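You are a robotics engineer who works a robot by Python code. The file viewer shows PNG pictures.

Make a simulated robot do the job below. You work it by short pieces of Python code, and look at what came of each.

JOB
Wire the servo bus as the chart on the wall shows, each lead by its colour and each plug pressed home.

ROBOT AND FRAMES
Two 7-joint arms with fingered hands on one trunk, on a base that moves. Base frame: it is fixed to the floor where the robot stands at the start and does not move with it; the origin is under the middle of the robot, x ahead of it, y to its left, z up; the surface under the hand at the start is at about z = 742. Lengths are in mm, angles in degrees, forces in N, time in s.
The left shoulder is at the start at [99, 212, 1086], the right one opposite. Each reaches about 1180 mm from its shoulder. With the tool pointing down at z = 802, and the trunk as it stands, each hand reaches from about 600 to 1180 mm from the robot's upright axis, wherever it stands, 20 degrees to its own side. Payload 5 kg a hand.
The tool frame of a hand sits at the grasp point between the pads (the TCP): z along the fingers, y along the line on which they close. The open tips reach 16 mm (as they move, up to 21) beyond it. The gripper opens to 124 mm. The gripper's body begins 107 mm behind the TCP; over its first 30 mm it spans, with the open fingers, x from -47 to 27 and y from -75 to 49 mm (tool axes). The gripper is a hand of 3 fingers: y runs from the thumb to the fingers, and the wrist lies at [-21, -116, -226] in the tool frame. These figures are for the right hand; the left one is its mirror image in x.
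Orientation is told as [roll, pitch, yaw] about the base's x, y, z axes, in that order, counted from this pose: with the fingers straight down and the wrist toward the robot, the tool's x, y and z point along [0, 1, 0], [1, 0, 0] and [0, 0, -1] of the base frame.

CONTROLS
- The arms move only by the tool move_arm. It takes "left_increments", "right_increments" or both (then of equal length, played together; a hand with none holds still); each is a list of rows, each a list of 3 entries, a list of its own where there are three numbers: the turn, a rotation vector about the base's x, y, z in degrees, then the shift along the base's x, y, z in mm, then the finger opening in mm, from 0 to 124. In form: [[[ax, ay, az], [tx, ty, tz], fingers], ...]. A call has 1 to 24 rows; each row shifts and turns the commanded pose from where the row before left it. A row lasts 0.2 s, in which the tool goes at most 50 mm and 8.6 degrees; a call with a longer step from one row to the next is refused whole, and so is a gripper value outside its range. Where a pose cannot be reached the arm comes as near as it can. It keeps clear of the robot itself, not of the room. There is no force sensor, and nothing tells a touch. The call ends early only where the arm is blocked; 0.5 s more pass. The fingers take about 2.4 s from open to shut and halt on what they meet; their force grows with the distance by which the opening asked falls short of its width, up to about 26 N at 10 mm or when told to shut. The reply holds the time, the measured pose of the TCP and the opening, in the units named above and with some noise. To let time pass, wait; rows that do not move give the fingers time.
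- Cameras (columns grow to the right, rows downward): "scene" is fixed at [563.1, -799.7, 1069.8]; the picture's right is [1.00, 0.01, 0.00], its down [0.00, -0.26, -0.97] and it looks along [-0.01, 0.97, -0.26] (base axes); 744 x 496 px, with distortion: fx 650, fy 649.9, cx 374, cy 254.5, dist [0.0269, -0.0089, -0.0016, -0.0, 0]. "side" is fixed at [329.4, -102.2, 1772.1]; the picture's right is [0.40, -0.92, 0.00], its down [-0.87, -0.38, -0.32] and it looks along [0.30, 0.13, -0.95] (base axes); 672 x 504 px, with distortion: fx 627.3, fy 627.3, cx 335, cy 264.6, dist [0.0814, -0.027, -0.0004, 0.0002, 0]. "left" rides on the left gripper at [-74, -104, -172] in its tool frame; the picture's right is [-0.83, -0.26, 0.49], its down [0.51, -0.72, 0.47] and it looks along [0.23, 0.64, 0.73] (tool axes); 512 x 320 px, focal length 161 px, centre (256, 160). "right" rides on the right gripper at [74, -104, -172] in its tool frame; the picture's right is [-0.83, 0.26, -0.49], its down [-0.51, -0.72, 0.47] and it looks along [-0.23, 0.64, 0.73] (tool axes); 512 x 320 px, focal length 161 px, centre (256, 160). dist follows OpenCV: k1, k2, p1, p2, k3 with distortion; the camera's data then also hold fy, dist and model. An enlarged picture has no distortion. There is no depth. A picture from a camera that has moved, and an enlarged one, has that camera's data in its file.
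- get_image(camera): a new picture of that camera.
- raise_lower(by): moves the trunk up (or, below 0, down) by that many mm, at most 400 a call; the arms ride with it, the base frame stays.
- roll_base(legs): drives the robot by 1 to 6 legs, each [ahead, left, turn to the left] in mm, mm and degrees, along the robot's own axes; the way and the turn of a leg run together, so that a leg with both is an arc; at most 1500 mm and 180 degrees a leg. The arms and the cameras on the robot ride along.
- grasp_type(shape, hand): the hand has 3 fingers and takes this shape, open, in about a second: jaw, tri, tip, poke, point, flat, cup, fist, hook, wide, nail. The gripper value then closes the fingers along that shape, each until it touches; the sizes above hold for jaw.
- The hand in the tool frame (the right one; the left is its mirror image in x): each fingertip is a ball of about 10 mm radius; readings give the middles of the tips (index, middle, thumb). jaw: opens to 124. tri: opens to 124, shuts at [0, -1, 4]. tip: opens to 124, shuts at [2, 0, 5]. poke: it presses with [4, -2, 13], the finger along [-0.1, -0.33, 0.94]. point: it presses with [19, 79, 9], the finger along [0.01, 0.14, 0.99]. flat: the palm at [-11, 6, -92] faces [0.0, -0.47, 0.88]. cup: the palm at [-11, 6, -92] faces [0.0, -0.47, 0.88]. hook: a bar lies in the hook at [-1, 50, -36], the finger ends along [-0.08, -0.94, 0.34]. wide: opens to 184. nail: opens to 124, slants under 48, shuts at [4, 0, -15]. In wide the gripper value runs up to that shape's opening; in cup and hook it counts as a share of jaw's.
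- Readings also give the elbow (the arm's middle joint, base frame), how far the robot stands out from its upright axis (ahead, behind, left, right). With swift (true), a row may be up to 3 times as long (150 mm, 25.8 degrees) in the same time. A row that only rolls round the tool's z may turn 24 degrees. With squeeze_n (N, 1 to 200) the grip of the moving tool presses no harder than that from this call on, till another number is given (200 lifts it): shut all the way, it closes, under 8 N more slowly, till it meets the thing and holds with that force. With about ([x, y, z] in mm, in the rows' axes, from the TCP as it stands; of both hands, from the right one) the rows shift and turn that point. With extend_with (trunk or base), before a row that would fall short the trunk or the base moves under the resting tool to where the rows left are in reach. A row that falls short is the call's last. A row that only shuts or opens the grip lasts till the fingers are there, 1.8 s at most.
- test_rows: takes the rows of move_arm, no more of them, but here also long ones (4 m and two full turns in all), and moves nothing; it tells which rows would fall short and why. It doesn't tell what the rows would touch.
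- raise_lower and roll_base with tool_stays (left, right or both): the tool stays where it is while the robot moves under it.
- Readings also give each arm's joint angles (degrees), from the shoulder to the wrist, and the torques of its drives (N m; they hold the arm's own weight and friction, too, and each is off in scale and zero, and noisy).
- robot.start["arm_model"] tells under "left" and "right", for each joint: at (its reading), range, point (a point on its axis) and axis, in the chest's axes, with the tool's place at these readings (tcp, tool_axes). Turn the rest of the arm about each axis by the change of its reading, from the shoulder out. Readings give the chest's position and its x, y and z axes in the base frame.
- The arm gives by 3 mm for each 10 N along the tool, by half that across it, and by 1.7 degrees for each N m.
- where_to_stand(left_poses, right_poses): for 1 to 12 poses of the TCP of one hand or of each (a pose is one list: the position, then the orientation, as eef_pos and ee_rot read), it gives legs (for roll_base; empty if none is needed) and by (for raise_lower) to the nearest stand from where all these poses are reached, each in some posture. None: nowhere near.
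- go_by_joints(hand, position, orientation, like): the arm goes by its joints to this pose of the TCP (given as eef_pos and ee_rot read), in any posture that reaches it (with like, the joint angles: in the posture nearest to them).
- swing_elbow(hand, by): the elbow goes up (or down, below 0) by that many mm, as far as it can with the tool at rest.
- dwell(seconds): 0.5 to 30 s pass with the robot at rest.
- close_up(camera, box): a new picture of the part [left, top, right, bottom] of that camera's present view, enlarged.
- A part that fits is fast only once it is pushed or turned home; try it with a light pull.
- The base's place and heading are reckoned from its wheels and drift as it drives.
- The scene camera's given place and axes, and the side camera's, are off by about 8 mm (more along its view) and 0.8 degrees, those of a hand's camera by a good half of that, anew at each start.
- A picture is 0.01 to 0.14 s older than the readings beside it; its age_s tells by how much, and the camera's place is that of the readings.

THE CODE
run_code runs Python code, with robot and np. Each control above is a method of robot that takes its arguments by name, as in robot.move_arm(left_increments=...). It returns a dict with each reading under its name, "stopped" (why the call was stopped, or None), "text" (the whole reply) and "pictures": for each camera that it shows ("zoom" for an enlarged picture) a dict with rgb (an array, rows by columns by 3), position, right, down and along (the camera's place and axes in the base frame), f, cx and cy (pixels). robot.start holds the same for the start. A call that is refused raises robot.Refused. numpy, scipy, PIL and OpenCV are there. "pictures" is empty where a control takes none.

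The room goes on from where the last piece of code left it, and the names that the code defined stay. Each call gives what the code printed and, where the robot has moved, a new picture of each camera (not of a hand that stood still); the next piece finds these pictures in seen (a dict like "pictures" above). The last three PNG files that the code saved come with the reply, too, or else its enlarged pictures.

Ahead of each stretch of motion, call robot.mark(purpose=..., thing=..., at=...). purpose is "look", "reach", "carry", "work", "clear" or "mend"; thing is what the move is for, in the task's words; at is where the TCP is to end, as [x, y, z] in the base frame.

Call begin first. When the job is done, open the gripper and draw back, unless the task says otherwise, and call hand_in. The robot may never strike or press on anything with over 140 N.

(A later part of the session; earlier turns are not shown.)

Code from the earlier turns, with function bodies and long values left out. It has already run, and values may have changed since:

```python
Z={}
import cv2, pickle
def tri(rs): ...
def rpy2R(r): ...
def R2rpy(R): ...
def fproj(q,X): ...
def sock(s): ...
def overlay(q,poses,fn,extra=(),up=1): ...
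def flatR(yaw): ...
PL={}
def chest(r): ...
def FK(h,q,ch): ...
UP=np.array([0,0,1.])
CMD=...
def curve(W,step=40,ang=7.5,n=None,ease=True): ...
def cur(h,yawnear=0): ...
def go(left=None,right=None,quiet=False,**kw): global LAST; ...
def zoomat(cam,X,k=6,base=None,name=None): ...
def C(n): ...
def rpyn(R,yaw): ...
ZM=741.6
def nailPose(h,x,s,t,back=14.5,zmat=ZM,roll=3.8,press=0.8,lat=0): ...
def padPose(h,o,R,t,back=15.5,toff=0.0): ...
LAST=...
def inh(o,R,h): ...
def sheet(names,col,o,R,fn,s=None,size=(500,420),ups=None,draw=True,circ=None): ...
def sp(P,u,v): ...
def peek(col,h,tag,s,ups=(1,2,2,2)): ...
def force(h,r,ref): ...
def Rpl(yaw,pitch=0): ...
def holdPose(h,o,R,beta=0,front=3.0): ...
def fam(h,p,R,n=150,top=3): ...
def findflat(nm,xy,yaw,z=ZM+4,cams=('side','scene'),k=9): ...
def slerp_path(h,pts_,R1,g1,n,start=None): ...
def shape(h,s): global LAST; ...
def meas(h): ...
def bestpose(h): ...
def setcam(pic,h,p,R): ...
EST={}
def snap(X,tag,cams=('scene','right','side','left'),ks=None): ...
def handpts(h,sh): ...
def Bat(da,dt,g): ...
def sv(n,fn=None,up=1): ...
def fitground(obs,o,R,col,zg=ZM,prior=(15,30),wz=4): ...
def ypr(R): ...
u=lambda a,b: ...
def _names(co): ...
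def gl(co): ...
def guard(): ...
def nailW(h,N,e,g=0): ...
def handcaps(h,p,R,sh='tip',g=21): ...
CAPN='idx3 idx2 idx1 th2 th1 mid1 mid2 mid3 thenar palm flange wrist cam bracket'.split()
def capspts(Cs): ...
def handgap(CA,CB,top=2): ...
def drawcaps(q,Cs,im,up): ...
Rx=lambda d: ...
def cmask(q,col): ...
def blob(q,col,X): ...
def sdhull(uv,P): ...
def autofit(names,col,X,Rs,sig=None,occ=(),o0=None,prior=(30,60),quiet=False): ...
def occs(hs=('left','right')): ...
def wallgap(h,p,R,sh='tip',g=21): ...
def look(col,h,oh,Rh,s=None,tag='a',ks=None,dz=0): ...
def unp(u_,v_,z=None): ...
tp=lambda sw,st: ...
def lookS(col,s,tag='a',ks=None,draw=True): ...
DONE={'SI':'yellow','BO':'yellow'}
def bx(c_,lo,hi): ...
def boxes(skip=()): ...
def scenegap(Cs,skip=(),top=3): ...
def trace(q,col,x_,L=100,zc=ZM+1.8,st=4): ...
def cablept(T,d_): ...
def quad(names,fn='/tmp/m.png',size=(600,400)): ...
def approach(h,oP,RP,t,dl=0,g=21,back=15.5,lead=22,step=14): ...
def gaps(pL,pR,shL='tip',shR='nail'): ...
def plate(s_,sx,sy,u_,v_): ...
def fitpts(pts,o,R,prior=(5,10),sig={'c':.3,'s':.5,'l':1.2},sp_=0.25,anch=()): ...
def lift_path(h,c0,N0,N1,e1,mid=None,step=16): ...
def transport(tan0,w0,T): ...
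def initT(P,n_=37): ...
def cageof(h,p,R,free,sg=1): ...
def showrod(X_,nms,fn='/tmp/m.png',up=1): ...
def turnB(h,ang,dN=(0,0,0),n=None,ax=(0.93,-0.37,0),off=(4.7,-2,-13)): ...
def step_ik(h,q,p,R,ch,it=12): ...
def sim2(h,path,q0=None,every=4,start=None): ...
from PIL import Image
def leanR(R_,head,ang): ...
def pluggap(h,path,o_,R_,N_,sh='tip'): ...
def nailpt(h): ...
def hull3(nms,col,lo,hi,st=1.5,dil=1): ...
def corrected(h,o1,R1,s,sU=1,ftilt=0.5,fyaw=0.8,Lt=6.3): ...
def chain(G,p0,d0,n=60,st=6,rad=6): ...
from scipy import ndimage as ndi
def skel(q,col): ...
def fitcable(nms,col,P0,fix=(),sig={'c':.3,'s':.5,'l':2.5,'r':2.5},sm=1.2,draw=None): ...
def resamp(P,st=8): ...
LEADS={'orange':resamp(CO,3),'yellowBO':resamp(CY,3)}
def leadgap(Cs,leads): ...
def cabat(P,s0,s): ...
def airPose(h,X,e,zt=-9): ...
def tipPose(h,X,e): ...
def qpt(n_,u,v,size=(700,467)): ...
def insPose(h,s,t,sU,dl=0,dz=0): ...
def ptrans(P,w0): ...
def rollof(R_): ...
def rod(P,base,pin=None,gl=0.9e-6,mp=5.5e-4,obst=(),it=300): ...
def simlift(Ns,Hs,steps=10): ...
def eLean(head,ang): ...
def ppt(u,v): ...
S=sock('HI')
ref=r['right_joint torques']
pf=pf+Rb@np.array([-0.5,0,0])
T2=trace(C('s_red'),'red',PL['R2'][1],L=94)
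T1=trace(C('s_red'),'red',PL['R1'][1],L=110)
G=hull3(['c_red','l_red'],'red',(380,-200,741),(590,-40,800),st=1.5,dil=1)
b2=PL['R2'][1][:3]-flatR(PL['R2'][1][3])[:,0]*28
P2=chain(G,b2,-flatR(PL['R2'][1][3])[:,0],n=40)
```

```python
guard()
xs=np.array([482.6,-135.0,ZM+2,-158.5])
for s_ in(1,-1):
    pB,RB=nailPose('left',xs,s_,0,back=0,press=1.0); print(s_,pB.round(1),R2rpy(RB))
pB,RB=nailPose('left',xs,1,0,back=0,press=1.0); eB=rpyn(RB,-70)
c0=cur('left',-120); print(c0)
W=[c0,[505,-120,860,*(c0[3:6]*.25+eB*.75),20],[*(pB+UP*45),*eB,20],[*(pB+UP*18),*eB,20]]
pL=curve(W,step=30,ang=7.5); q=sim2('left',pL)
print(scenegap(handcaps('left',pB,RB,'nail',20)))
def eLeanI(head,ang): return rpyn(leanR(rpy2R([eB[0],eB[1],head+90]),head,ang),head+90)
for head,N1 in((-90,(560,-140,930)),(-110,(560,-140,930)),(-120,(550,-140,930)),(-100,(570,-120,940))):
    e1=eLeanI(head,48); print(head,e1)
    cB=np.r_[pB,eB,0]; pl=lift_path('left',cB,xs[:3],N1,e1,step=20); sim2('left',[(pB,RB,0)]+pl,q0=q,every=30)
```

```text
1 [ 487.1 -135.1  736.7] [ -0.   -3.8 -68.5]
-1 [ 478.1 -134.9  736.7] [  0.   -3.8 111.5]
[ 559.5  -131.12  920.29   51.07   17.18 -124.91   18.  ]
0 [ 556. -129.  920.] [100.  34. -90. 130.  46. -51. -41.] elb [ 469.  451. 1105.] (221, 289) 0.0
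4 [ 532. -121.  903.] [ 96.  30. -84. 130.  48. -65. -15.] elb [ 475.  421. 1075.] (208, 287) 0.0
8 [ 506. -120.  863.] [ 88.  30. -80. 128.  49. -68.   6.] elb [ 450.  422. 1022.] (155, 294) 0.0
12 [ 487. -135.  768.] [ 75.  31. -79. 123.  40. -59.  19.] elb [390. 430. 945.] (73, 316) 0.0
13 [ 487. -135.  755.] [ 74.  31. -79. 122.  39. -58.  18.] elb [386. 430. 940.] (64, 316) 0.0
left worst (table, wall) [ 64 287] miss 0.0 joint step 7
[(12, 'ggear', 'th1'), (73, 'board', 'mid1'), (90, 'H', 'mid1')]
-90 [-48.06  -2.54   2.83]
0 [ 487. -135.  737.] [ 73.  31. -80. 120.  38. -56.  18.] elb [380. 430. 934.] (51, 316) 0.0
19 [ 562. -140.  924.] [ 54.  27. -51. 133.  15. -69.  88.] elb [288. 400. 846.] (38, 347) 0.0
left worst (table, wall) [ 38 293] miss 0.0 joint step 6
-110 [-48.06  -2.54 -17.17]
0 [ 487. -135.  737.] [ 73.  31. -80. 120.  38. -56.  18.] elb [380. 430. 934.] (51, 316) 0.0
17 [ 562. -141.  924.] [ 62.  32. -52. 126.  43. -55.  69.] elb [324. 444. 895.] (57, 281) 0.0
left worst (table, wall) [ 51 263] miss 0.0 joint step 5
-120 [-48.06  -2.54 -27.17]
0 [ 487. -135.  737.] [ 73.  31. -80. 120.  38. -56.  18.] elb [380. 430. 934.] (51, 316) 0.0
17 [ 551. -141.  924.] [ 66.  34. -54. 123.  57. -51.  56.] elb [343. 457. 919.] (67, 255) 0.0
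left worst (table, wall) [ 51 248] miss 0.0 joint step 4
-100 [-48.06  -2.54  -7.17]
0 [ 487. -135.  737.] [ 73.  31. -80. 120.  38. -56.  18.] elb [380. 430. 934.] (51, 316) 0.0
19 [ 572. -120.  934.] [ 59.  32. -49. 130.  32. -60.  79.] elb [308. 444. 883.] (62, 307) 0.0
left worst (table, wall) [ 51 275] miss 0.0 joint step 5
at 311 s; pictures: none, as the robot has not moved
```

```python
guard()
print(CAPN)
CAMS={'scene':np.array(C('c_red')['position']),'side':np.array(C('s_red')['position'])}
def los(h,q,X,sh='tip',g=21):
    x,R,P,A=FK(h,q,chest(LAST)); Pc,rc,I=capspts(handcaps(h,x,R,sh,g))
    u=np.linspace(0,1,15)[:,None]; Pa=np.vstack([P[1]*(1-u)+P[3]*u,P[3]*(1-u)+P[4]*u,P[4]*(1-u)+P[6]*u]); ra=np.r_[[75]*15,[65]*15,[48]*15]
    Pc=np.vstack([Pc,Pa]); rc=np.r_[rc,ra]; out=[]
    for cam,o_ in CAMS.items():
        d=(X-o_)/np.linalg.norm(X-o_); al=(Pc-o_)@d; dist=np.linalg.norm(np.cross(Pc-o_,d),axis=1)-rc; dist[al>np.linalg.norm(X-o_)+5]=999; out.append(round(dist.min()))
    return out
head=-110; N1=np.array([560,-140,925.]); oP=N1+flatR(head)[:,0]*58-UP*74; RP=Rpl(head,55); print(oP)
pA,RA=padPose('right',oP,RP,52); print(pA,R2rpy(RA))
c0=cur('right',0); Rt=CMD['right'][1]
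for wt in([600,-300,880,30,0,-18],[580,-290,890,20,0,-18],[570,-270,900,15,0,-18],[610,-280,890,25,0,-18],[620,-270,870,35,0,-16]):
    W=[c0,[*(c0[:3]-Rt[:,2]*35),*c0[3:6],22],[*wt,22]]; pR=curve(W,step=30); q=sim2('right',pR,every=50); print(wt,'los',los('right',q,oP),los('right',q,xs[:3]))
```

```text
['idx3', 'idx2', 'idx1', 'th2', 'th1', 'mid1', 'mid2', 'mid3', 'thenar', 'palm', 'flange', 'wrist', 'cam', 'bracket']
[ 540.16 -194.5   851.  ]
[ 543.32 -187.3   868.25] [  3.   0. -20.]
0 [ 642. -229.  808.] [ 93.  73. -99. 121.  13. -27. 124.] elb [ 227. -660. 1155.] (152, 262) 0.0
5 [ 600. -300.  880.] [ 106.   84. -102.  131.   33.  -39.  102.] elb [ 152. -685. 1206.] (252, 300) 0.0
right worst (table, wall) [152 262] miss 0.0 joint step 6
[600, -300, 880, 30, 0, -18] los [6, 98] [73, 156]
0 [ 643. -229.  808.] [ 93.  73. -99. 121.  13. -27. 124.] elb [ 227. -660. 1155.] (152, 262) 0.0
6 [ 580. -290.  890.] [ 109.   82. -102.  136.   35.  -54.   98.] elb [ 172. -681. 1208.] (282, 313) 0.0
right worst (table, wall) [152 262] miss 0.0 joint step 8
[580, -290, 890, 20, 0, -18] los [5, 60] [74, 113]
0 [ 643. -231.  809.] [ 93.  74. -99. 121.  13. -27. 124.] elb [ 226. -661. 1156.] (152, 262) 0.0
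6 [ 570. -270.  900.] [ 110.   78. -102.  139.   36.  -63.   98.] elb [ 202. -674. 1207.] (297, 319) 0.0
right worst (table, wall) [152 262] miss 0.0 joint step 10
[570, -270, 900, 15, 0, -18] los [10, 26] [83, 79]
0 [ 642. -230.  808.] [ 93.  73. -99. 121.  13. -27. 124.] elb [ 226. -661. 1155.] (151, 262) 0.0
5 [ 610. -280.  890.] [ 108.   80. -102.  132.   35.  -48.  100.] elb [ 187. -678. 1205.] (268, 287) 0.0
right worst (table, wall) [151 262] miss 0.0 joint step 8
[610, -280, 890, 25, 0, -18] los [26, 66] [95, 129]
0 [ 643. -229.  807.] [ 93.  73. -99. 121.  13. -27. 124.] elb [ 227. -660. 1154.] (151, 262) 0.0
4 [ 620. -270.  870.] [ 104.   81. -102.  128.   29.  -33.  107.] elb [ 180. -679. 1196.] (229, 282) 0.0
right worst (table, wall) [151 262] miss 0.0 joint step 6
[620, -270, 870, 35, 0, -16] los [21, 80] [87, 151]
at 311 s; pictures: none, as the robot has not moved
```

```python
guard()
Rt=CMD['right'][1]
r=go(right=[(pf+UP*3.3,Rt,0.0)]); print(force('right',r,ref))
zoomat('scene',S+UP*8,14,name='c_g9')
def lowedge(n_):
    m=cmask(C(n_),'green'); ys,xs_=np.nonzero(m); return np.percentile(ys,99.5)
e0,e1_=lowedge('c_g7'),lowedge('c_g9'); print('lower edge px',e0,e1_)
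if abs(e0-e1_)<3:
    DONE['HI']='green'
    wt=[600,-268,895,20,0,-18]
    robot.mark(purpose='clear',thing='green lead plug in HAND IN',at=wt[:3])
    pm=pf+UP*0.5
    go(right=[(pm,Rt,11.),(pm,Rt,22.),(pm,Rt,22.)],quiet=True)
    c0=cur('right',0); pR=curve([c0,[*(c0[:3]-Rt[:,2]*38),*c0[3:6],22],[*wt,22]],step=28)
    c0=cur('left',-120); pL=curve([c0,[505,-120,860,*(c0[3:6]*.25+eB*.75),20],[*(pB+UP*45),*eB,20],[*(pB+UP*18),*eB,20]],step=30,ang=7.5)
    g_=gaps(pL,pR,'nail','tip'); print(g_)
    if min(g_)>20:
        robot.mark(purpose='reach',thing='red lead',at=[float(v) for v in pB+UP*18])
        r=go(left=pL,right=pR)
        nm=snap(xs[:3],'r1',ks={'scene':6,'left':4,'right':4,'side':7}); quad(nm,'b.png',size=(700,467))
```

```text
right t 312.0 [ 644.5 -218.6  796.4] [42.2, 1.6, -16.1] err [ 0.19  0.86 -2.57] [ 0.04 -0.21 -0.02] w 8.2 [[4.4, 12.3, 4.9], [-12.3, -2.1, -70.1], [1.1, -14.3, 2.8]]
   q [91.2, 71.8, -98.3, 120.5, 10.1, -28.0, 126.6] elbow [236.5, -654.8, 1145.3] tq [27.76, 12.44, 18.16, 8.3, -1.09, 0.42, 0.25]
[ 0.31  1.58 -7.54]
lower edge px 377.0 371.0
at 312 s; pictures: scene, side, 1685_zoom.png
```

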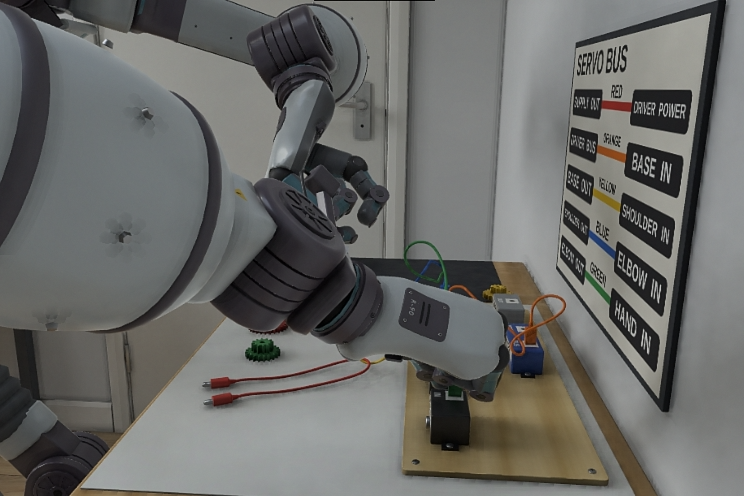

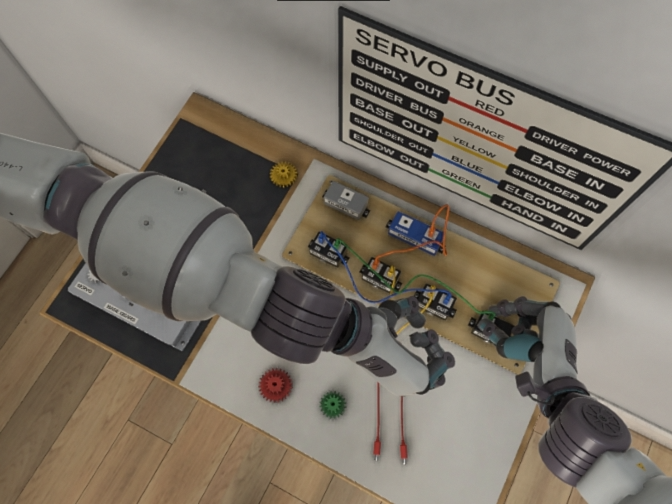

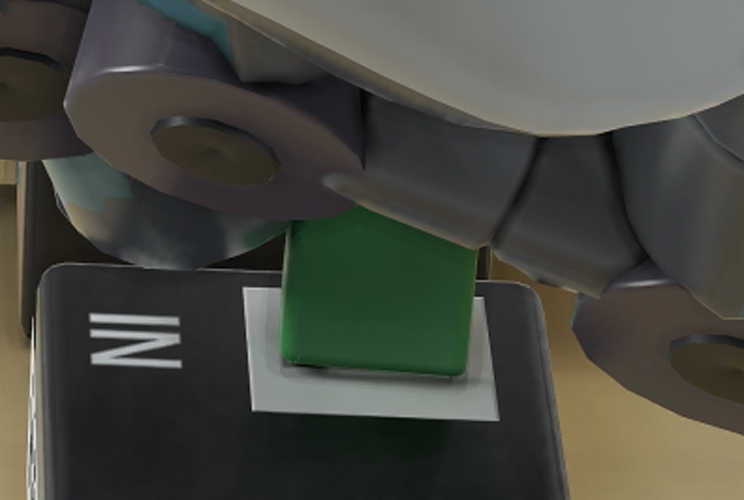

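```python
guard()
robot.mark(purpose='work',thing='green lead plug in HAND IN: press home',at=[float(v) for v in pf])
r=go(right=[(pf-UP*d,Rt,0.0) for d in (1,5,8.5)]); print(force('right',r,ref))
zoomat('scene',S+UP*8,14,name='c_g10'); print(lowedge('c_g10'))
```

```text
right t 312.7 [ 645.7 -218.9  792.9] [42.4, 1.1, -16.1] err [1.39 0.56 5.73] [ 0.1  -0.74 -0.02] w 8.5 [[4.5, 12.4, 5.0], [-12.3, -2.1, -70.1], [2.7, -14.6, 2.9]]
   q [90.0, 71.6, -97.4, 120.0, 8.6, -27.6, 127.5] elbow [234.5, -656.3, 1136.2] tq [17.45, 12.16, 8.92, 4.44, -0.26, -0.8, -0.37]
[0.45 1.19 9.92]
376.0
at 313 s; pictures: scene, side, 1689_zoom.png
```

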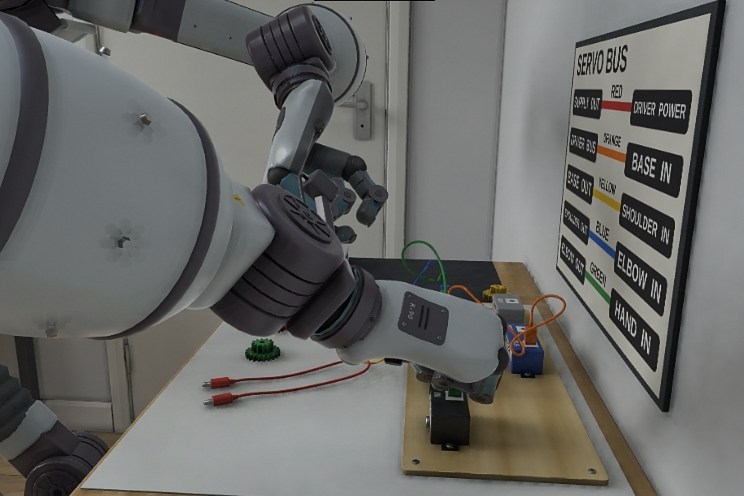

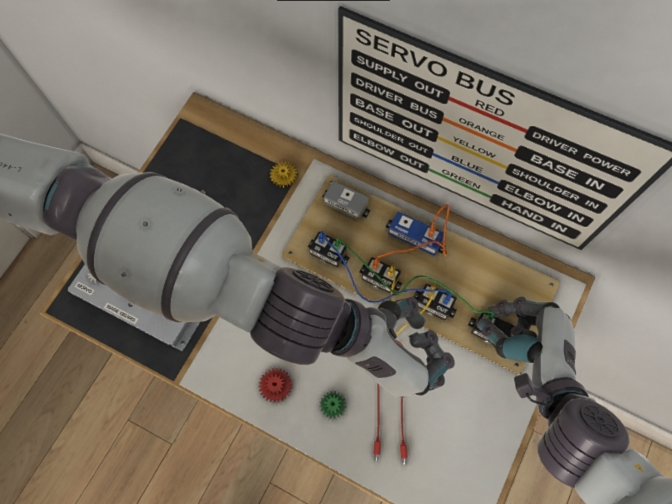

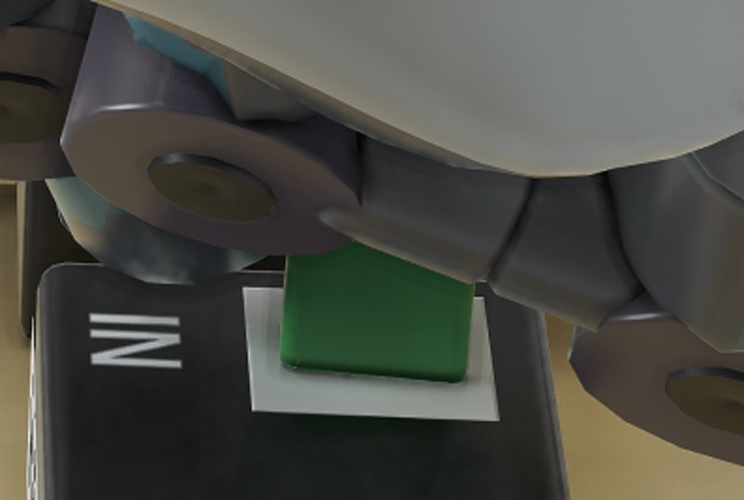

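```python
guard()
DONE['HI']='green'
wt=[600,-268,895,20,0,-18]
robot.mark(purpose='clear',thing='green lead plug in HAND IN',at=wt[:3])
pm=pf-UP*0.5
go(right=[(pf-UP*3,Rt,0.),(pm,Rt,11.),(pm,Rt,22.),(pm,Rt,22.)],quiet=True)
c0=cur('right',0); pR=curve([c0,[*(c0[:3]-Rt[:,2]*38),*c0[3:6],22],[*wt,22]],step=28)
c0=cur('left',-120); pL=curve([c0,[505,-120,860,*(c0[3:6]*.25+eB*.75),20],[*(pB+UP*45),*eB,20],[*(pB+UP*18),*eB,20]],step=30,ang=7.5)
g_=gaps(pL,pR,'nail','tip'); print(g_)
if min(g_)>20:
    robot.mark(purpose='reach',thing='red lead',at=[float(v) for v in pB+UP*18])
    r=go(left=pL,right=pR)
    nm=snap(xs[:3],'r1',ks={'scene':6,'left':4,'right':4,'side':7}); quad(nm,'b.png',size=(700,467))
```

```text
[78, 95, 102, 92, 83, 78, 75, 76, 79, 82, 84, 88, 95, 100]
left t 317.7 [ 484.9 -134.   755.8] [-0.2, -3.8, -68.6] err [-2.16  1.14  1.13] [-0.07  0.19 -0.11] w 19.0 [[-5.0, 19.2, -13.6], [12.5, -3.7, -57.0], [-2.9, -19.8, -17.1]]
   q [74.3, 31.6, -79.4, 121.9, 39.7, -57.8, 18.6] elbow [387.7, 431.2, 938.2] tq [27.38, -0.62, 15.86, 6.72, -0.21, 0.75, -0.51]
right t 317.7 [ 600.  -268.3  895.5] [20.0, -0.1, -18.0] err [ 0.  -0.3  0.5] [-0.03 -0.1  -0.  ] w 21.8 [[1.9, 21.1, 6.3], [-12.1, -4.6, -57.1], [0.3, -22.0, 3.3]]
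   q [111.1, 77.9, -103.0, 134.6, 35.7, -55.8, 99.8] elbow [203.4, -670.3, 1206.4] tq [19.88, 2.61, 14.36, 5.26, -1.07, 0.38, 0.14]
at 318 s; pictures: scene, right, left, side, b.png
```

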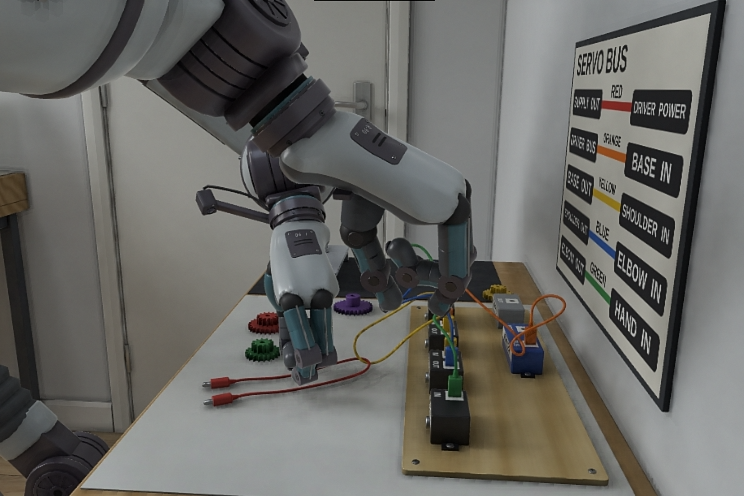

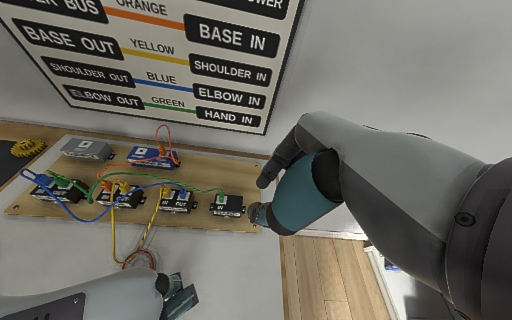

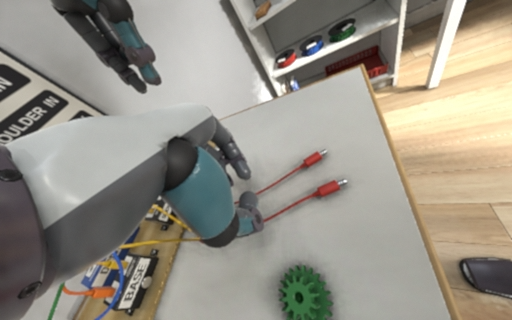

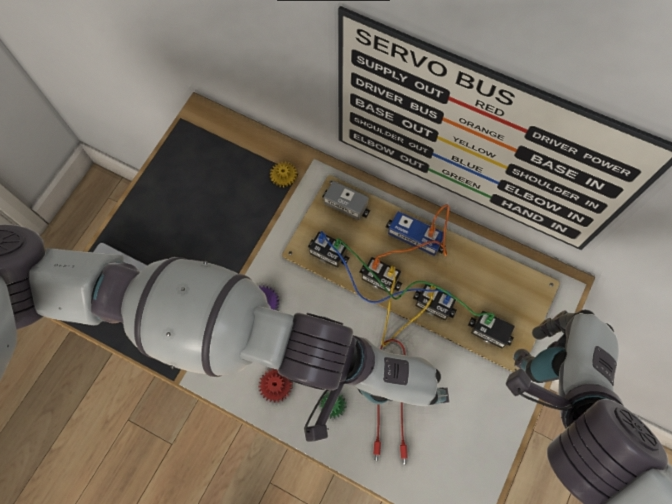

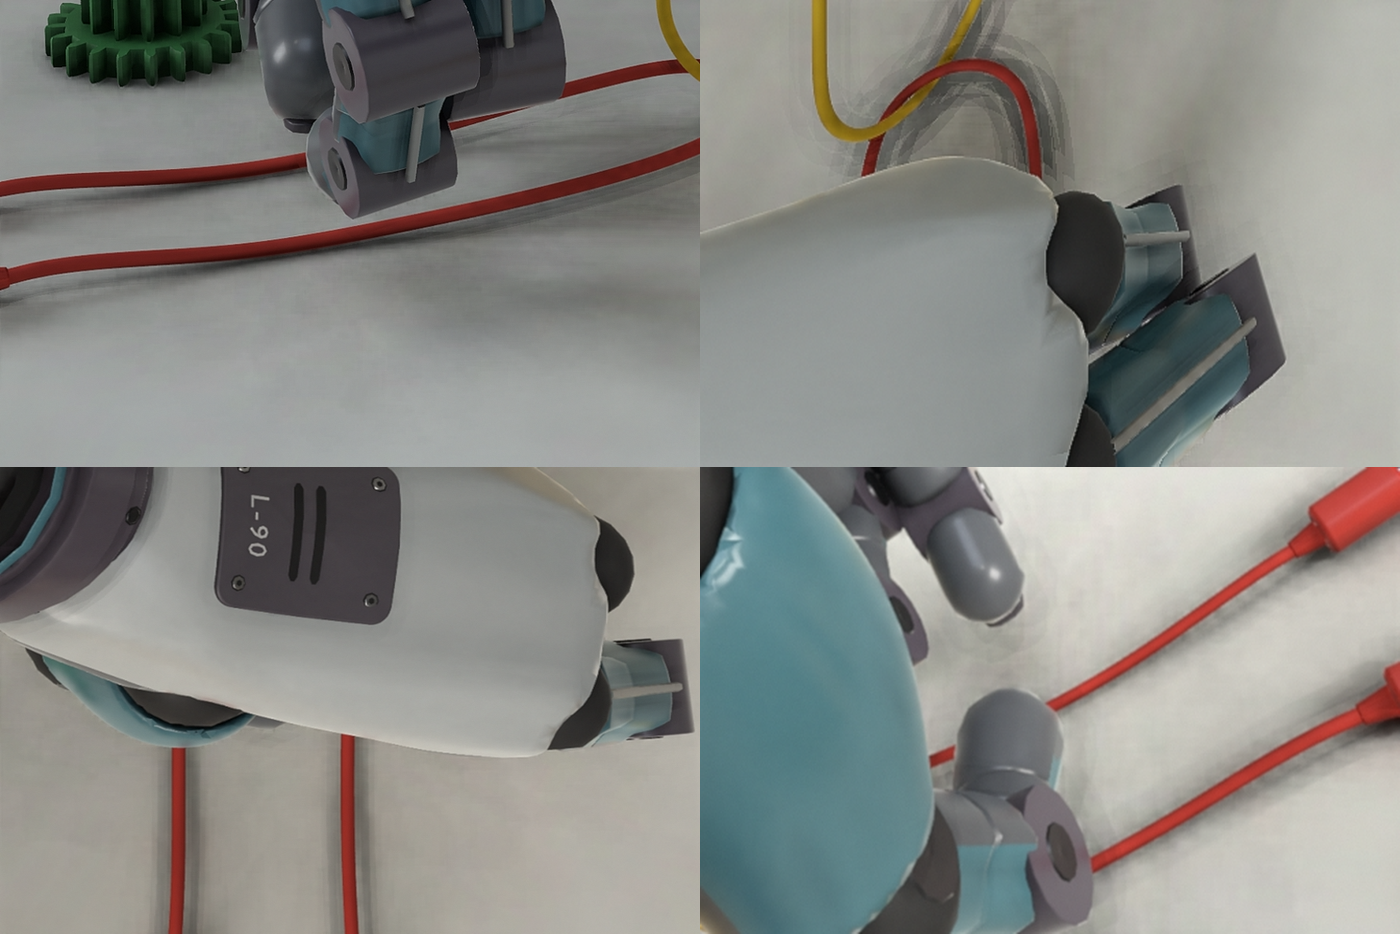

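```python
guard()
for s_ in('POW','SUP'):
    snap(sock(s_),s_,cams=('scene','side','right'),ks={'scene':16,'side':16,'right':8})
ims=[]
for s_ in('POW','SUP'):
    for c_ in 'csr':
        q=C(c_+'_'+s_); im=overlay(q,[],None,[sock(s_)]); ims.append(np.array(Image.fromarray(im).resize((560,400))))
Image.fromarray(np.vstack([np.hstack(ims[:3]),np.hstack(ims[3:])])).save('a.png')
nm=snap(np.array([680,-50,820.]),'arch',cams=('scene','side','right'),ks={'scene':3,'side':2.6,'right':1.8}); quad(nm,'b.png',size=(800,560))
```

```text
at 318 s; pictures: a.png, b.png
```

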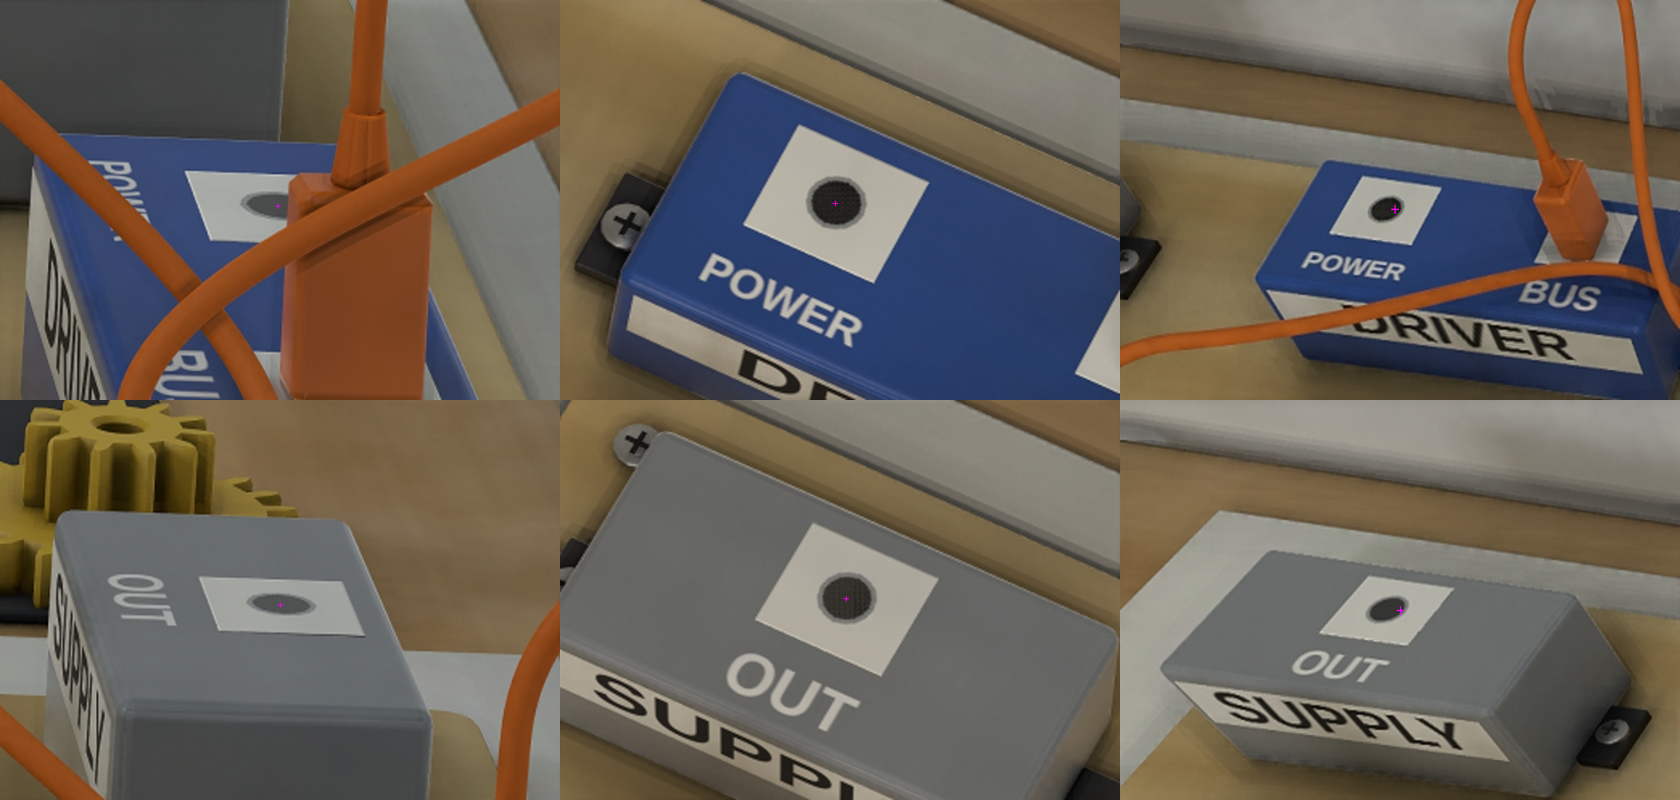

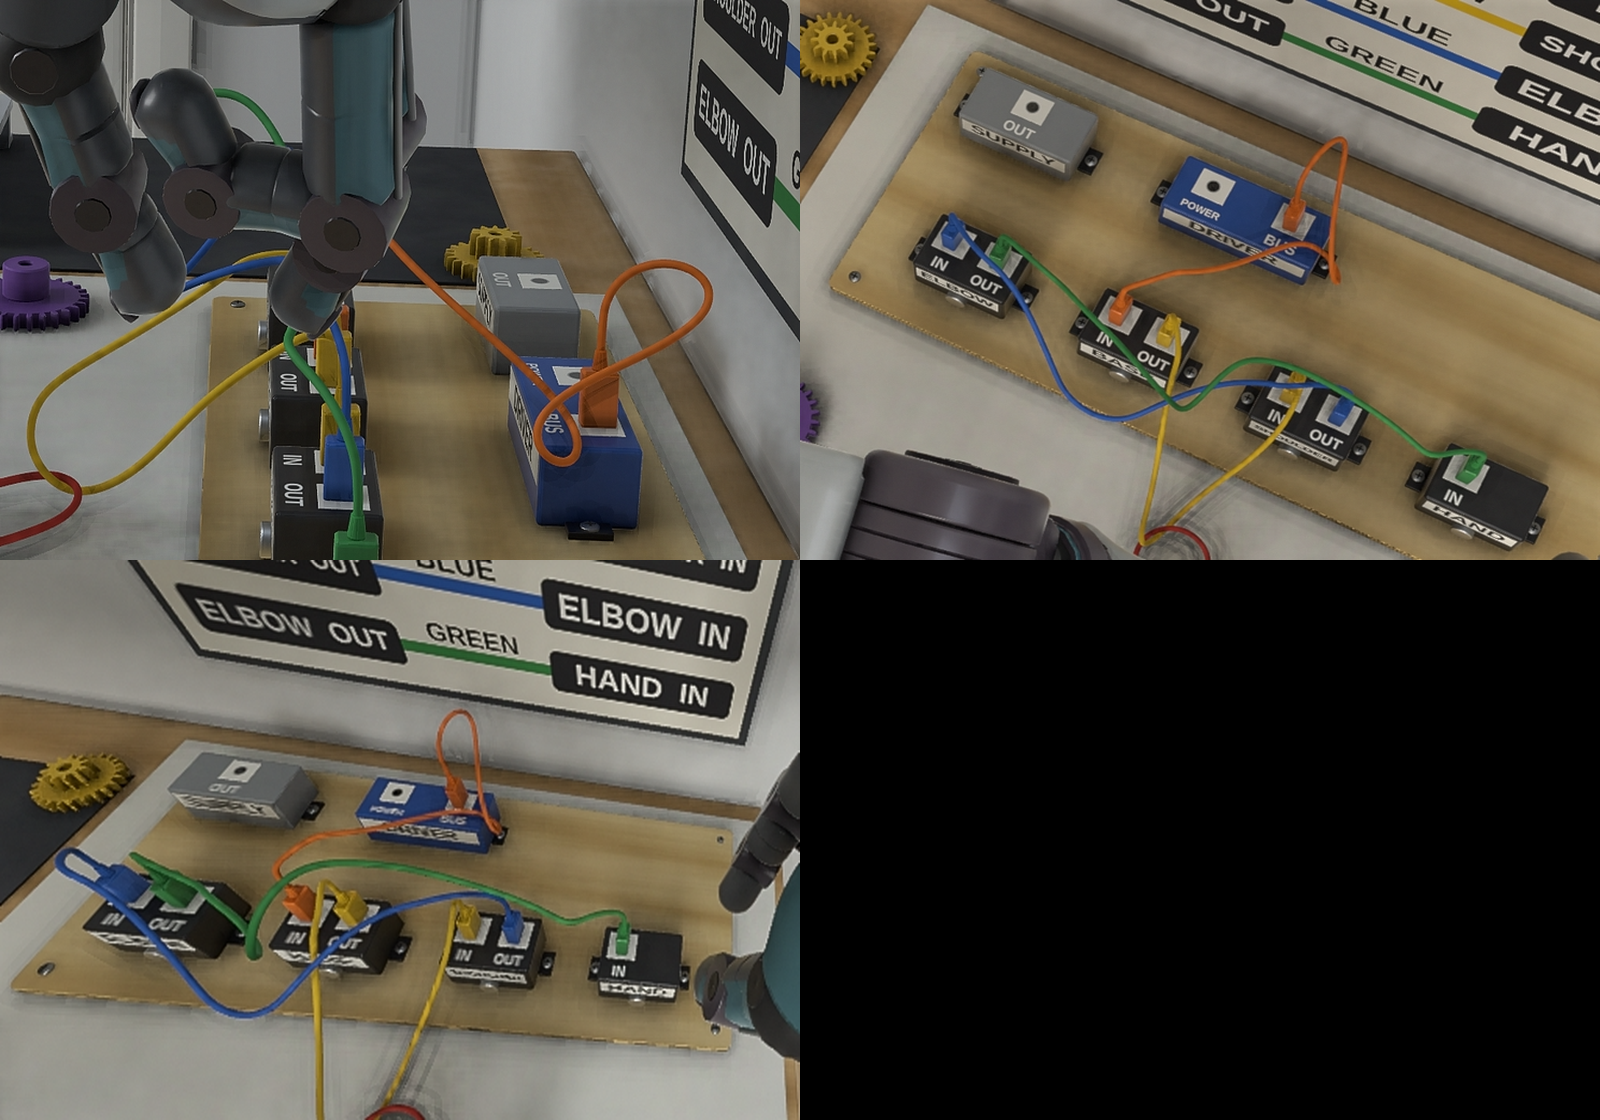

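```python
guard()
top=lambda s_:sock(s_)+UP*29
for col,a_,b_,lo,hi in(('green','EO','HI',(590,-240,775),(720,90,920)),('blue','EI','SO',(560,-170,775),(700,120,900))):
    G=hull3(['s_arch','r_arch'],col,lo,hi,st=2,dil=3); P=chain(G,top(a_),UP,n=75,st=6,rad=7); print(col,len(G),len(P)); print(P[::5].round(0).tolist(),P[-1].round(0))
    globals()['P_'+col]=P
print(LEADS['orange'][::4].round(0).tolist())
im=C('s_arch')['rgb'].copy(); im2=C('r_arch')['rgb'].copy()
for P in (P_green,P_blue,LEADS['orange']):
    for q,i_ in((C('s_arch'),im),(C('r_arch'),im2)):
        for uv in fproj(q,P): cv2.circle(i_,tuple(np.round(uv).astype(int)),1,(255,0,255),-1)
Image.fromarray(np.hstack([np.array(Image.fromarray(i_).resize((760,540))) for i_ in(im,im2)])).save('a.png')
```

```text
green 19323 29
[[663.0, 57.0, 807.0], [655.0, 43.0, 832.0], [642.0, 20.0, 846.0], [628.0, -4.0, 858.0], [614.0, -26.0, 872.0], [601.0, -42.0, 895.0]] [593. -53. 906.]
blue 14144 32
[[665.0, 85.0, 807.0], [653.0, 75.0, 832.0], [638.0, 51.0, 843.0], [624.0, 25.0, 849.0], [610.0, 8.0, 828.0], [601.0, -3.0, 801.0], [599.0, -27.0, 784.0]] [601. -32. 780.]
[[658.0, -15.0, 805.0], [659.0, -15.0, 817.0], [662.0, -21.0, 827.0], [668.0, -30.0, 832.0], [676.0, -39.0, 832.0], [683.0, -48.0, 827.0], [690.0, -55.0, 821.0], [698.0, -62.0, 815.0], [706.0, -68.0, 809.0], [715.0, -74.0, 803.0], [724.0, -80.0, 797.0], [731.0, -86.0, 790.0], [736.0, -95.0, 783.0], [735.0, -105.0, 778.0]]
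at 318 s; pictures: a.png
```

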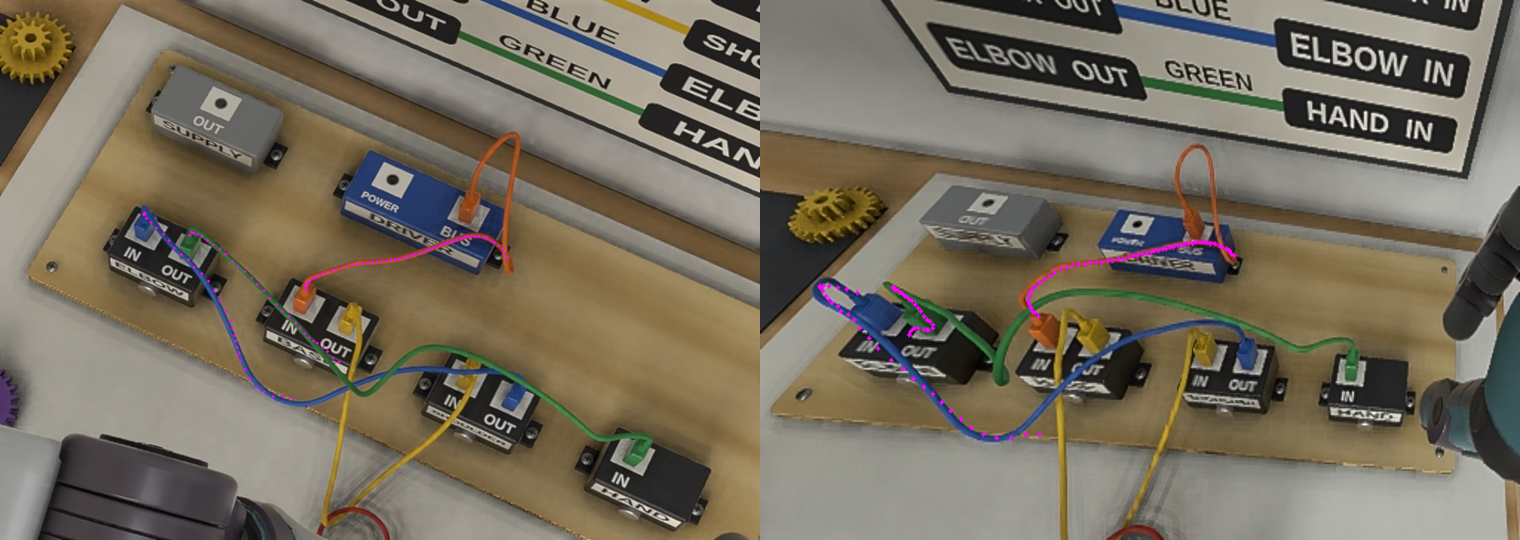

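```python
guard()
G=hull3(['s_arch','c_arch'],'orange',(720,-150,765),(815,-60,860),st=1.2,dil=2); Po=chain(G,top('BUS'),UP,n=40,st=5,rad=6); print(Po[::3].round(0).tolist())
sz=(800,560)
def t2(a,b): X,e=tri([qpt(a[0],a[1],a[2],sz),qpt(b[0],b[1],b[2],sz)]); return X.round(0),np.round(e,1)
print('green bend',t2(('s_arch',1183,408),('r_arch',253,955)))
print('blue bend',t2(('s_arch',1105,418),('r_arch',240,1015)))
print('yellow apex',t2(('s_arch',1143,540),('c_arch',32,430)))
# green: side ray against right-camera mask
qr=C('r_arch'); D=ndi.distance_transform_edt(1-cmask(qr,'green')); qc=C('c_arch')
for u_,v_ in [(1030,262),(1070,298),(1110,340),(1150,382),(1183,408),(1205,393),(1225,370),(1260,360),(1300,370),(1340,388),(1380,418),(1420,452),(1460,452)]:
    o_,d_=qpt('s_arch',u_,v_,sz); zs=np.arange(790,930,1.); X=o_+d_*((zs-o_[2])/d_[2])[:,None]; uv=fproj(qr,X); dd=ndi.map_coordinates(D,[uv[:,1],uv[:,0]],order=1,cval=99)
    j=np.where(dd<0.5)[0]; gr=np.split(j,np.where(np.diff(j)>1)[0]+1); print((u_,v_),[X[int(g.mean())].round(0).tolist() for g in gr if len(g)])
```

```text
[[749.0, -80.0, 807.0], [750.0, -77.0, 822.0], [760.0, -76.0, 834.0], [774.0, -82.0, 838.0], [785.0, -89.0, 828.0], [773.0, -87.0, 812.0], [766.0, -75.0, 803.0], [753.0, -75.0, 792.0], [742.0, -81.0, 783.0], [739.0, -93.0, 773.0], [732.0, -108.0, 777.0], [721.0, -116.0, 784.0], [722.0, -112.0, 802.0], [720.0, -97.0, 810.0]]
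green bend (array([590., -70., 878.]), array([0.8, 0.8]))
blue bend (array([586., -34., 820.]), array([0.7, 0.7]))
yellow apex (array([543., -76., 772.]), array([0., 0.]))
(1030, 262) [[661.0, 38.0, 802.0], [660.0, 38.0, 804.0], [654.0, 35.0, 823.0]]
(1070, 298) [[644.0, 9.0, 819.0], [641.0, 8.0, 826.0], [635.0, 6.0, 845.0]]
(1110, 340) [[628.0, -20.0, 822.0], [626.0, -21.0, 830.0], [624.0, -21.0, 837.0], [622.0, -22.0, 843.0], [613.0, -24.0, 870.0], [611.0, -24.0, 878.0]]
(1150, 382) [[605.0, -49.0, 854.0]]
(1183, 408) [[592.0, -70.0, 875.0], [590.0, -70.0, 880.0]]
(1205, 393) [[597.0, -77.0, 896.0], [591.0, -77.0, 914.0], [588.0, -77.0, 926.0]]
(1225, 370) [[611.0, -81.0, 897.0]]
(1260, 360) [[626.0, -94.0, 886.0]]
(1300, 370) [[635.0, -113.0, 867.0]]
(1340, 388) [[643.0, -136.0, 839.0], [639.0, -135.0, 852.0]]
(1380, 418) [[629.0, -158.0, 858.0]]
(1420, 452) [[626.0, -184.0, 839.0], [622.0, -182.0, 852.0], [616.0, -181.0, 870.0], [613.0, -180.0, 881.0]]
(1460, 452) [[634.0, -202.0, 839.0]]
at 318 s; pictures: none, as the robot has not moved
```

```python
guard()
LEADS['green']=resamp(np.array([(663,57,807),(661,52,820),(654,35,826),(641,8,829),(624,-21,837),(605,-49,854),(591,-70,878),(597,-77,896),(611,-81,897),(626,-94,886),(635,-113,867),(640,-135,850),(633,-158,845),(627,-184,836),(634,-202,832),(644,-215,807)],float),4)
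LEADS['blue']=resamp(np.array([(665,85,807),(661,82,826),(653,75,832),(638,51,838),(612,12,828),(595,-12,822),(586,-34,820),(600,-58,828),(625,-85,835),(645,-120,832),(649,-140,820),(649,-143,807)],float),4)
LEADS['oloop']=resamp(np.array([(749,-80,780),(749,-80,807),(750,-77,822),(760,-76,834),(774,-82,838),(785,-89,828),(775,-96,812),(755,-108,802),(735,-116,795),(722,-116,786),(730,-110,777)],float),3)
LEADS['yellow']=resamp(np.array([(656,-43,807),(650,-44,828),(625,-48,830),(580,-62,800),(543,-76,772),(555,-85,752),(590,-100,780),(630,-112,815),(651,-115,807)],float),4)
def plugR(yaw): a=-UP; w=flatR(yaw)[:,0]; return np.array([a,w,np.cross(a,w)]).T
qR=np.array(LAST['right_joint angles'])
for s_ in('POW','SUP'):
  for yw in(15,-4,-20,-35,-50):
    for t_ in(50,58,66):
        p_,R_=padPose('right',sock(s_),plugR(yw),t_,back=14); Cs=handcaps('right',p_,R_,'tip',12); Co=handcaps('right',p_,R_,'tip',22)
        print(s_,yw,t_,R2rpy(R_).round(0),leadgap(Cs,LEADS)[:2],leadgap(Co,LEADS)[:1],scenegap(Cs,top=2),wallgap('right',p_,R_,'tip',22))
```

```text
POW 15 50 [40. -0. 15.] [(-6, 'oloop', 'mid3'), (6, 'orange', 'th1')] [(-6, 'oloop', 'mid3')] [(-9, 'wall', 'mid1'), (4, 'drv', 'th2')] -9.0
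POW 15 58 [32.  0. 15.] [(-9, 'oloop', 'mid3'), (9, 'orange', 'th1')] [(-9, 'oloop', 'mid3')] [(-6, 'wall', 'mid1'), (4, 'drv', 'th2')] -6.0
POW 15 66 [24.  0. 15.] [(-1, 'oloop', 'mid3'), (11, 'orange', 'th1')] [(-1, 'oloop', 'mid3')] [(-2, 'wall', 'mid1'), (4, 'drv', 'th2')] -2.0
POW -4 50 [40.  0. -4.] [(-10, 'oloop', 'mid3'), (5, 'orange', 'th1')] [(-10, 'oloop', 'mid3')] [(3, 'bBUS', 'mid2'), (4, 'drv', 'th2')] 6.0
POW -4 58 [32.  0. -4.] [(-7, 'oloop', 'mid3'), (9, 'orange', 'th1')] [(-7, 'oloop', 'mid3')] [(4, 'drv', 'th2'), (7, 'wall', 'mid1')] 6.0
POW -4 66 [24.  0. -4.] [(-1, 'oloop', 'mid3'), (13, 'orange', 'th1')] [(-1, 'oloop', 'mid3')] [(4, 'drv', 'th2'), (7, 'wall', 'mid1')] 6.0
POW -20 50 [ 40.   0. -20.] [(-14, 'oloop', 'mid1'), (-2, 'green', 'flange')] [(-14, 'oloop', 'mid1')] [(-5, 'bBUS', 'mid2'), (4, 'drv', 'th2')] 15.0
POW -20 58 [ 32.   0. -20.] [(-14, 'oloop', 'mid1'), (4, 'green', 'flange')] [(-14, 'oloop', 'mid1')] [(2, 'bBUS', 'mid2'), (4, 'drv', 'th2')] 13.0
POW -20 66 [ 24.   0. -20.] [(-10, 'oloop', 'mid1'), (11, 'orange', 'thenar')] [(-10, 'oloop', 'mid1')] [(4, 'drv', 'th2'), (8, 'bBUS', 'mid2')] 12.0
POW -35 50 [ 40.   0. -35.] [(-25, 'green', 'flange'), (-13, 'oloop', 'idx1')] [(-25, 'green', 'flange')] [(-7, 'bBUS', 'mid2'), (2, 'pBUS', 'mid2')] 25.0
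POW -35 58 [ 32.   0. -35.] [(-10, 'oloop', 'mid2'), (-9, 'green', 'flange')] [(-10, 'oloop', 'mid2')] [(-1, 'bBUS', 'mid2'), (4, 'drv', 'th2')] 23.0
POW -35 66 [ 24.   0. -35.] [(-9, 'oloop', 'mid2'), (13, 'green', 'flange')] [(-9, 'oloop', 'mid2')] [(4, 'bBUS', 'mid2'), (4, 'drv', 'th2')] 20.0
POW -50 50 [ 40.   0. -50.] [(-16, 'green', 'flange'), (-8, 'oloop', 'mid2')] [(-16, 'green', 'flange')] [(-7, 'bBUS', 'mid2'), (2, 'pBUS', 'mid2')] 38.0
POW -50 58 [ 32.   0. -50.] [(-13, 'oloop', 'idx1'), (5, 'green', 'flange')] [(-12, 'oloop', 'idx1')] [(-2, 'bBUS', 'mid2'), (4, 'drv', 'th2')] 34.0
POW -50 66 [ 24.   0. -50.] [(-12, 'oloop', 'mid2'), (19, 'orange', 'mid2')] [(-12, 'oloop', 'mid2')] [(2, 'bBUS', 'mid2'), (4, 'drv', 'th2')] 31.0
SUP 15 50 [40. -0. 15.] [(32, 'green', 'wrist'), (45, 'oloop', 'flange')] [(32, 'green', 'wrist')] [(-9, 'wall', 'mid1'), (4, 'sup', 'th2')] -9.0
SUP 15 58 [32.  0. 15.] [(43, 'green', 'wrist'), (59, 'blue', 'th1')] [(43, 'green', 'wrist')] [(-6, 'wall', 'mid1'), (4, 'sup', 'th2')] -6.0
SUP 15 66 [24.  0. 15.] [(50, 'green', 'thenar'), (57, 'blue', 'thenar')] [(50, 'green', 'thenar')] [(-3, 'wall', 'mid1'), (4, 'sup', 'th2')] -3.0
SUP -4 50 [40.  0. -4.] [(-2, 'green', 'wrist'), (36, 'orange', 'flange')] [(-2, 'green', 'wrist')] [(4, 'sup', 'th2'), (7, 'wall', 'mid1')] 6.0
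SUP -4 58 [32.  0. -4.] [(24, 'green', 'wrist'), (45, 'blue', 'thenar')] [(24, 'green', 'wrist')] [(4, 'sup', 'th2'), (7, 'wall', 'mid1')] 6.0
SUP -4 66 [24.  0. -4.] [(42, 'green', 'thenar'), (43, 'blue', 'thenar')] [(42, 'green', 'thenar')] [(4, 'sup', 'th2'), (7, 'wall', 'mid1')] 6.0
SUP -20 50 [ 40.   0. -20.] [(8, 'green', 'wrist'), (33, 'blue', 'thenar')] [(8, 'green', 'wrist')] [(4, 'sup', 'th2'), (18, 'wall', 'idx1')] 15.0
SUP -20 58 [ 32.   0. -20.] [(34, 'blue', 'thenar'), (34, 'green', 'thenar')] [(34, 'blue', 'thenar')] [(4, 'sup', 'th2'), (17, 'wall', 'idx1')] 13.0
SUP -20 66 [ 24.   0. -20.] [(36, 'blue', 'thenar'), (40, 'green', 'thenar')] [(36, 'blue', 'thenar')] [(4, 'sup', 'th2'), (15, 'wall', 'idx1')] 12.0
SUP -35 50 [ 40.   0. -35.] [(23, 'blue', 'thenar'), (27, 'green', 'thenar')] [(23, 'blue', 'thenar')] [(4, 'sup', 'th2'), (28, 'wall', 'idx1')] 25.0
SUP -35 58 [ 32.   0. -35.] [(28, 'blue', 'thenar'), (35, 'green', 'thenar')] [(28, 'blue', 'thenar')] [(4, 'sup', 'th2'), (26, 'wall', 'idx1')] 23.0
SUP -35 66 [ 24.   0. -35.] [(33, 'blue', 'thenar'), (44, 'green', 'thenar')] [(33, 'blue', 'thenar')] [(4, 'sup', 'th2'), (23, 'wall', 'idx1')] 20.0
SUP -50 50 [ 40.   0. -50.] [(20, 'blue', 'thenar'), (32, 'green', 'thenar')] [(20, 'blue', 'thenar')] [(4, 'sup', 'th2'), (27, 'bEI', 'thenar')] 38.0
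SUP -50 58 [ 32.   0. -50.] [(28, 'blue', 'thenar'), (42, 'green', 'thenar')] [(28, 'blue', 'thenar')] [(4, 'sup', 'th2'), (35, 'bEI', 'thenar')] 34.0
SUP -50 66 [ 24.   0. -50.] [(37, 'blue', 'thenar'), (52, 'green', 'thenar')] [(37, 'blue', 'thenar')] [(4, 'sup', 'th2'), (33, 'wall', 'idx1')] 30.0
at 318 s; pictures: none, as the robot has not moved
```

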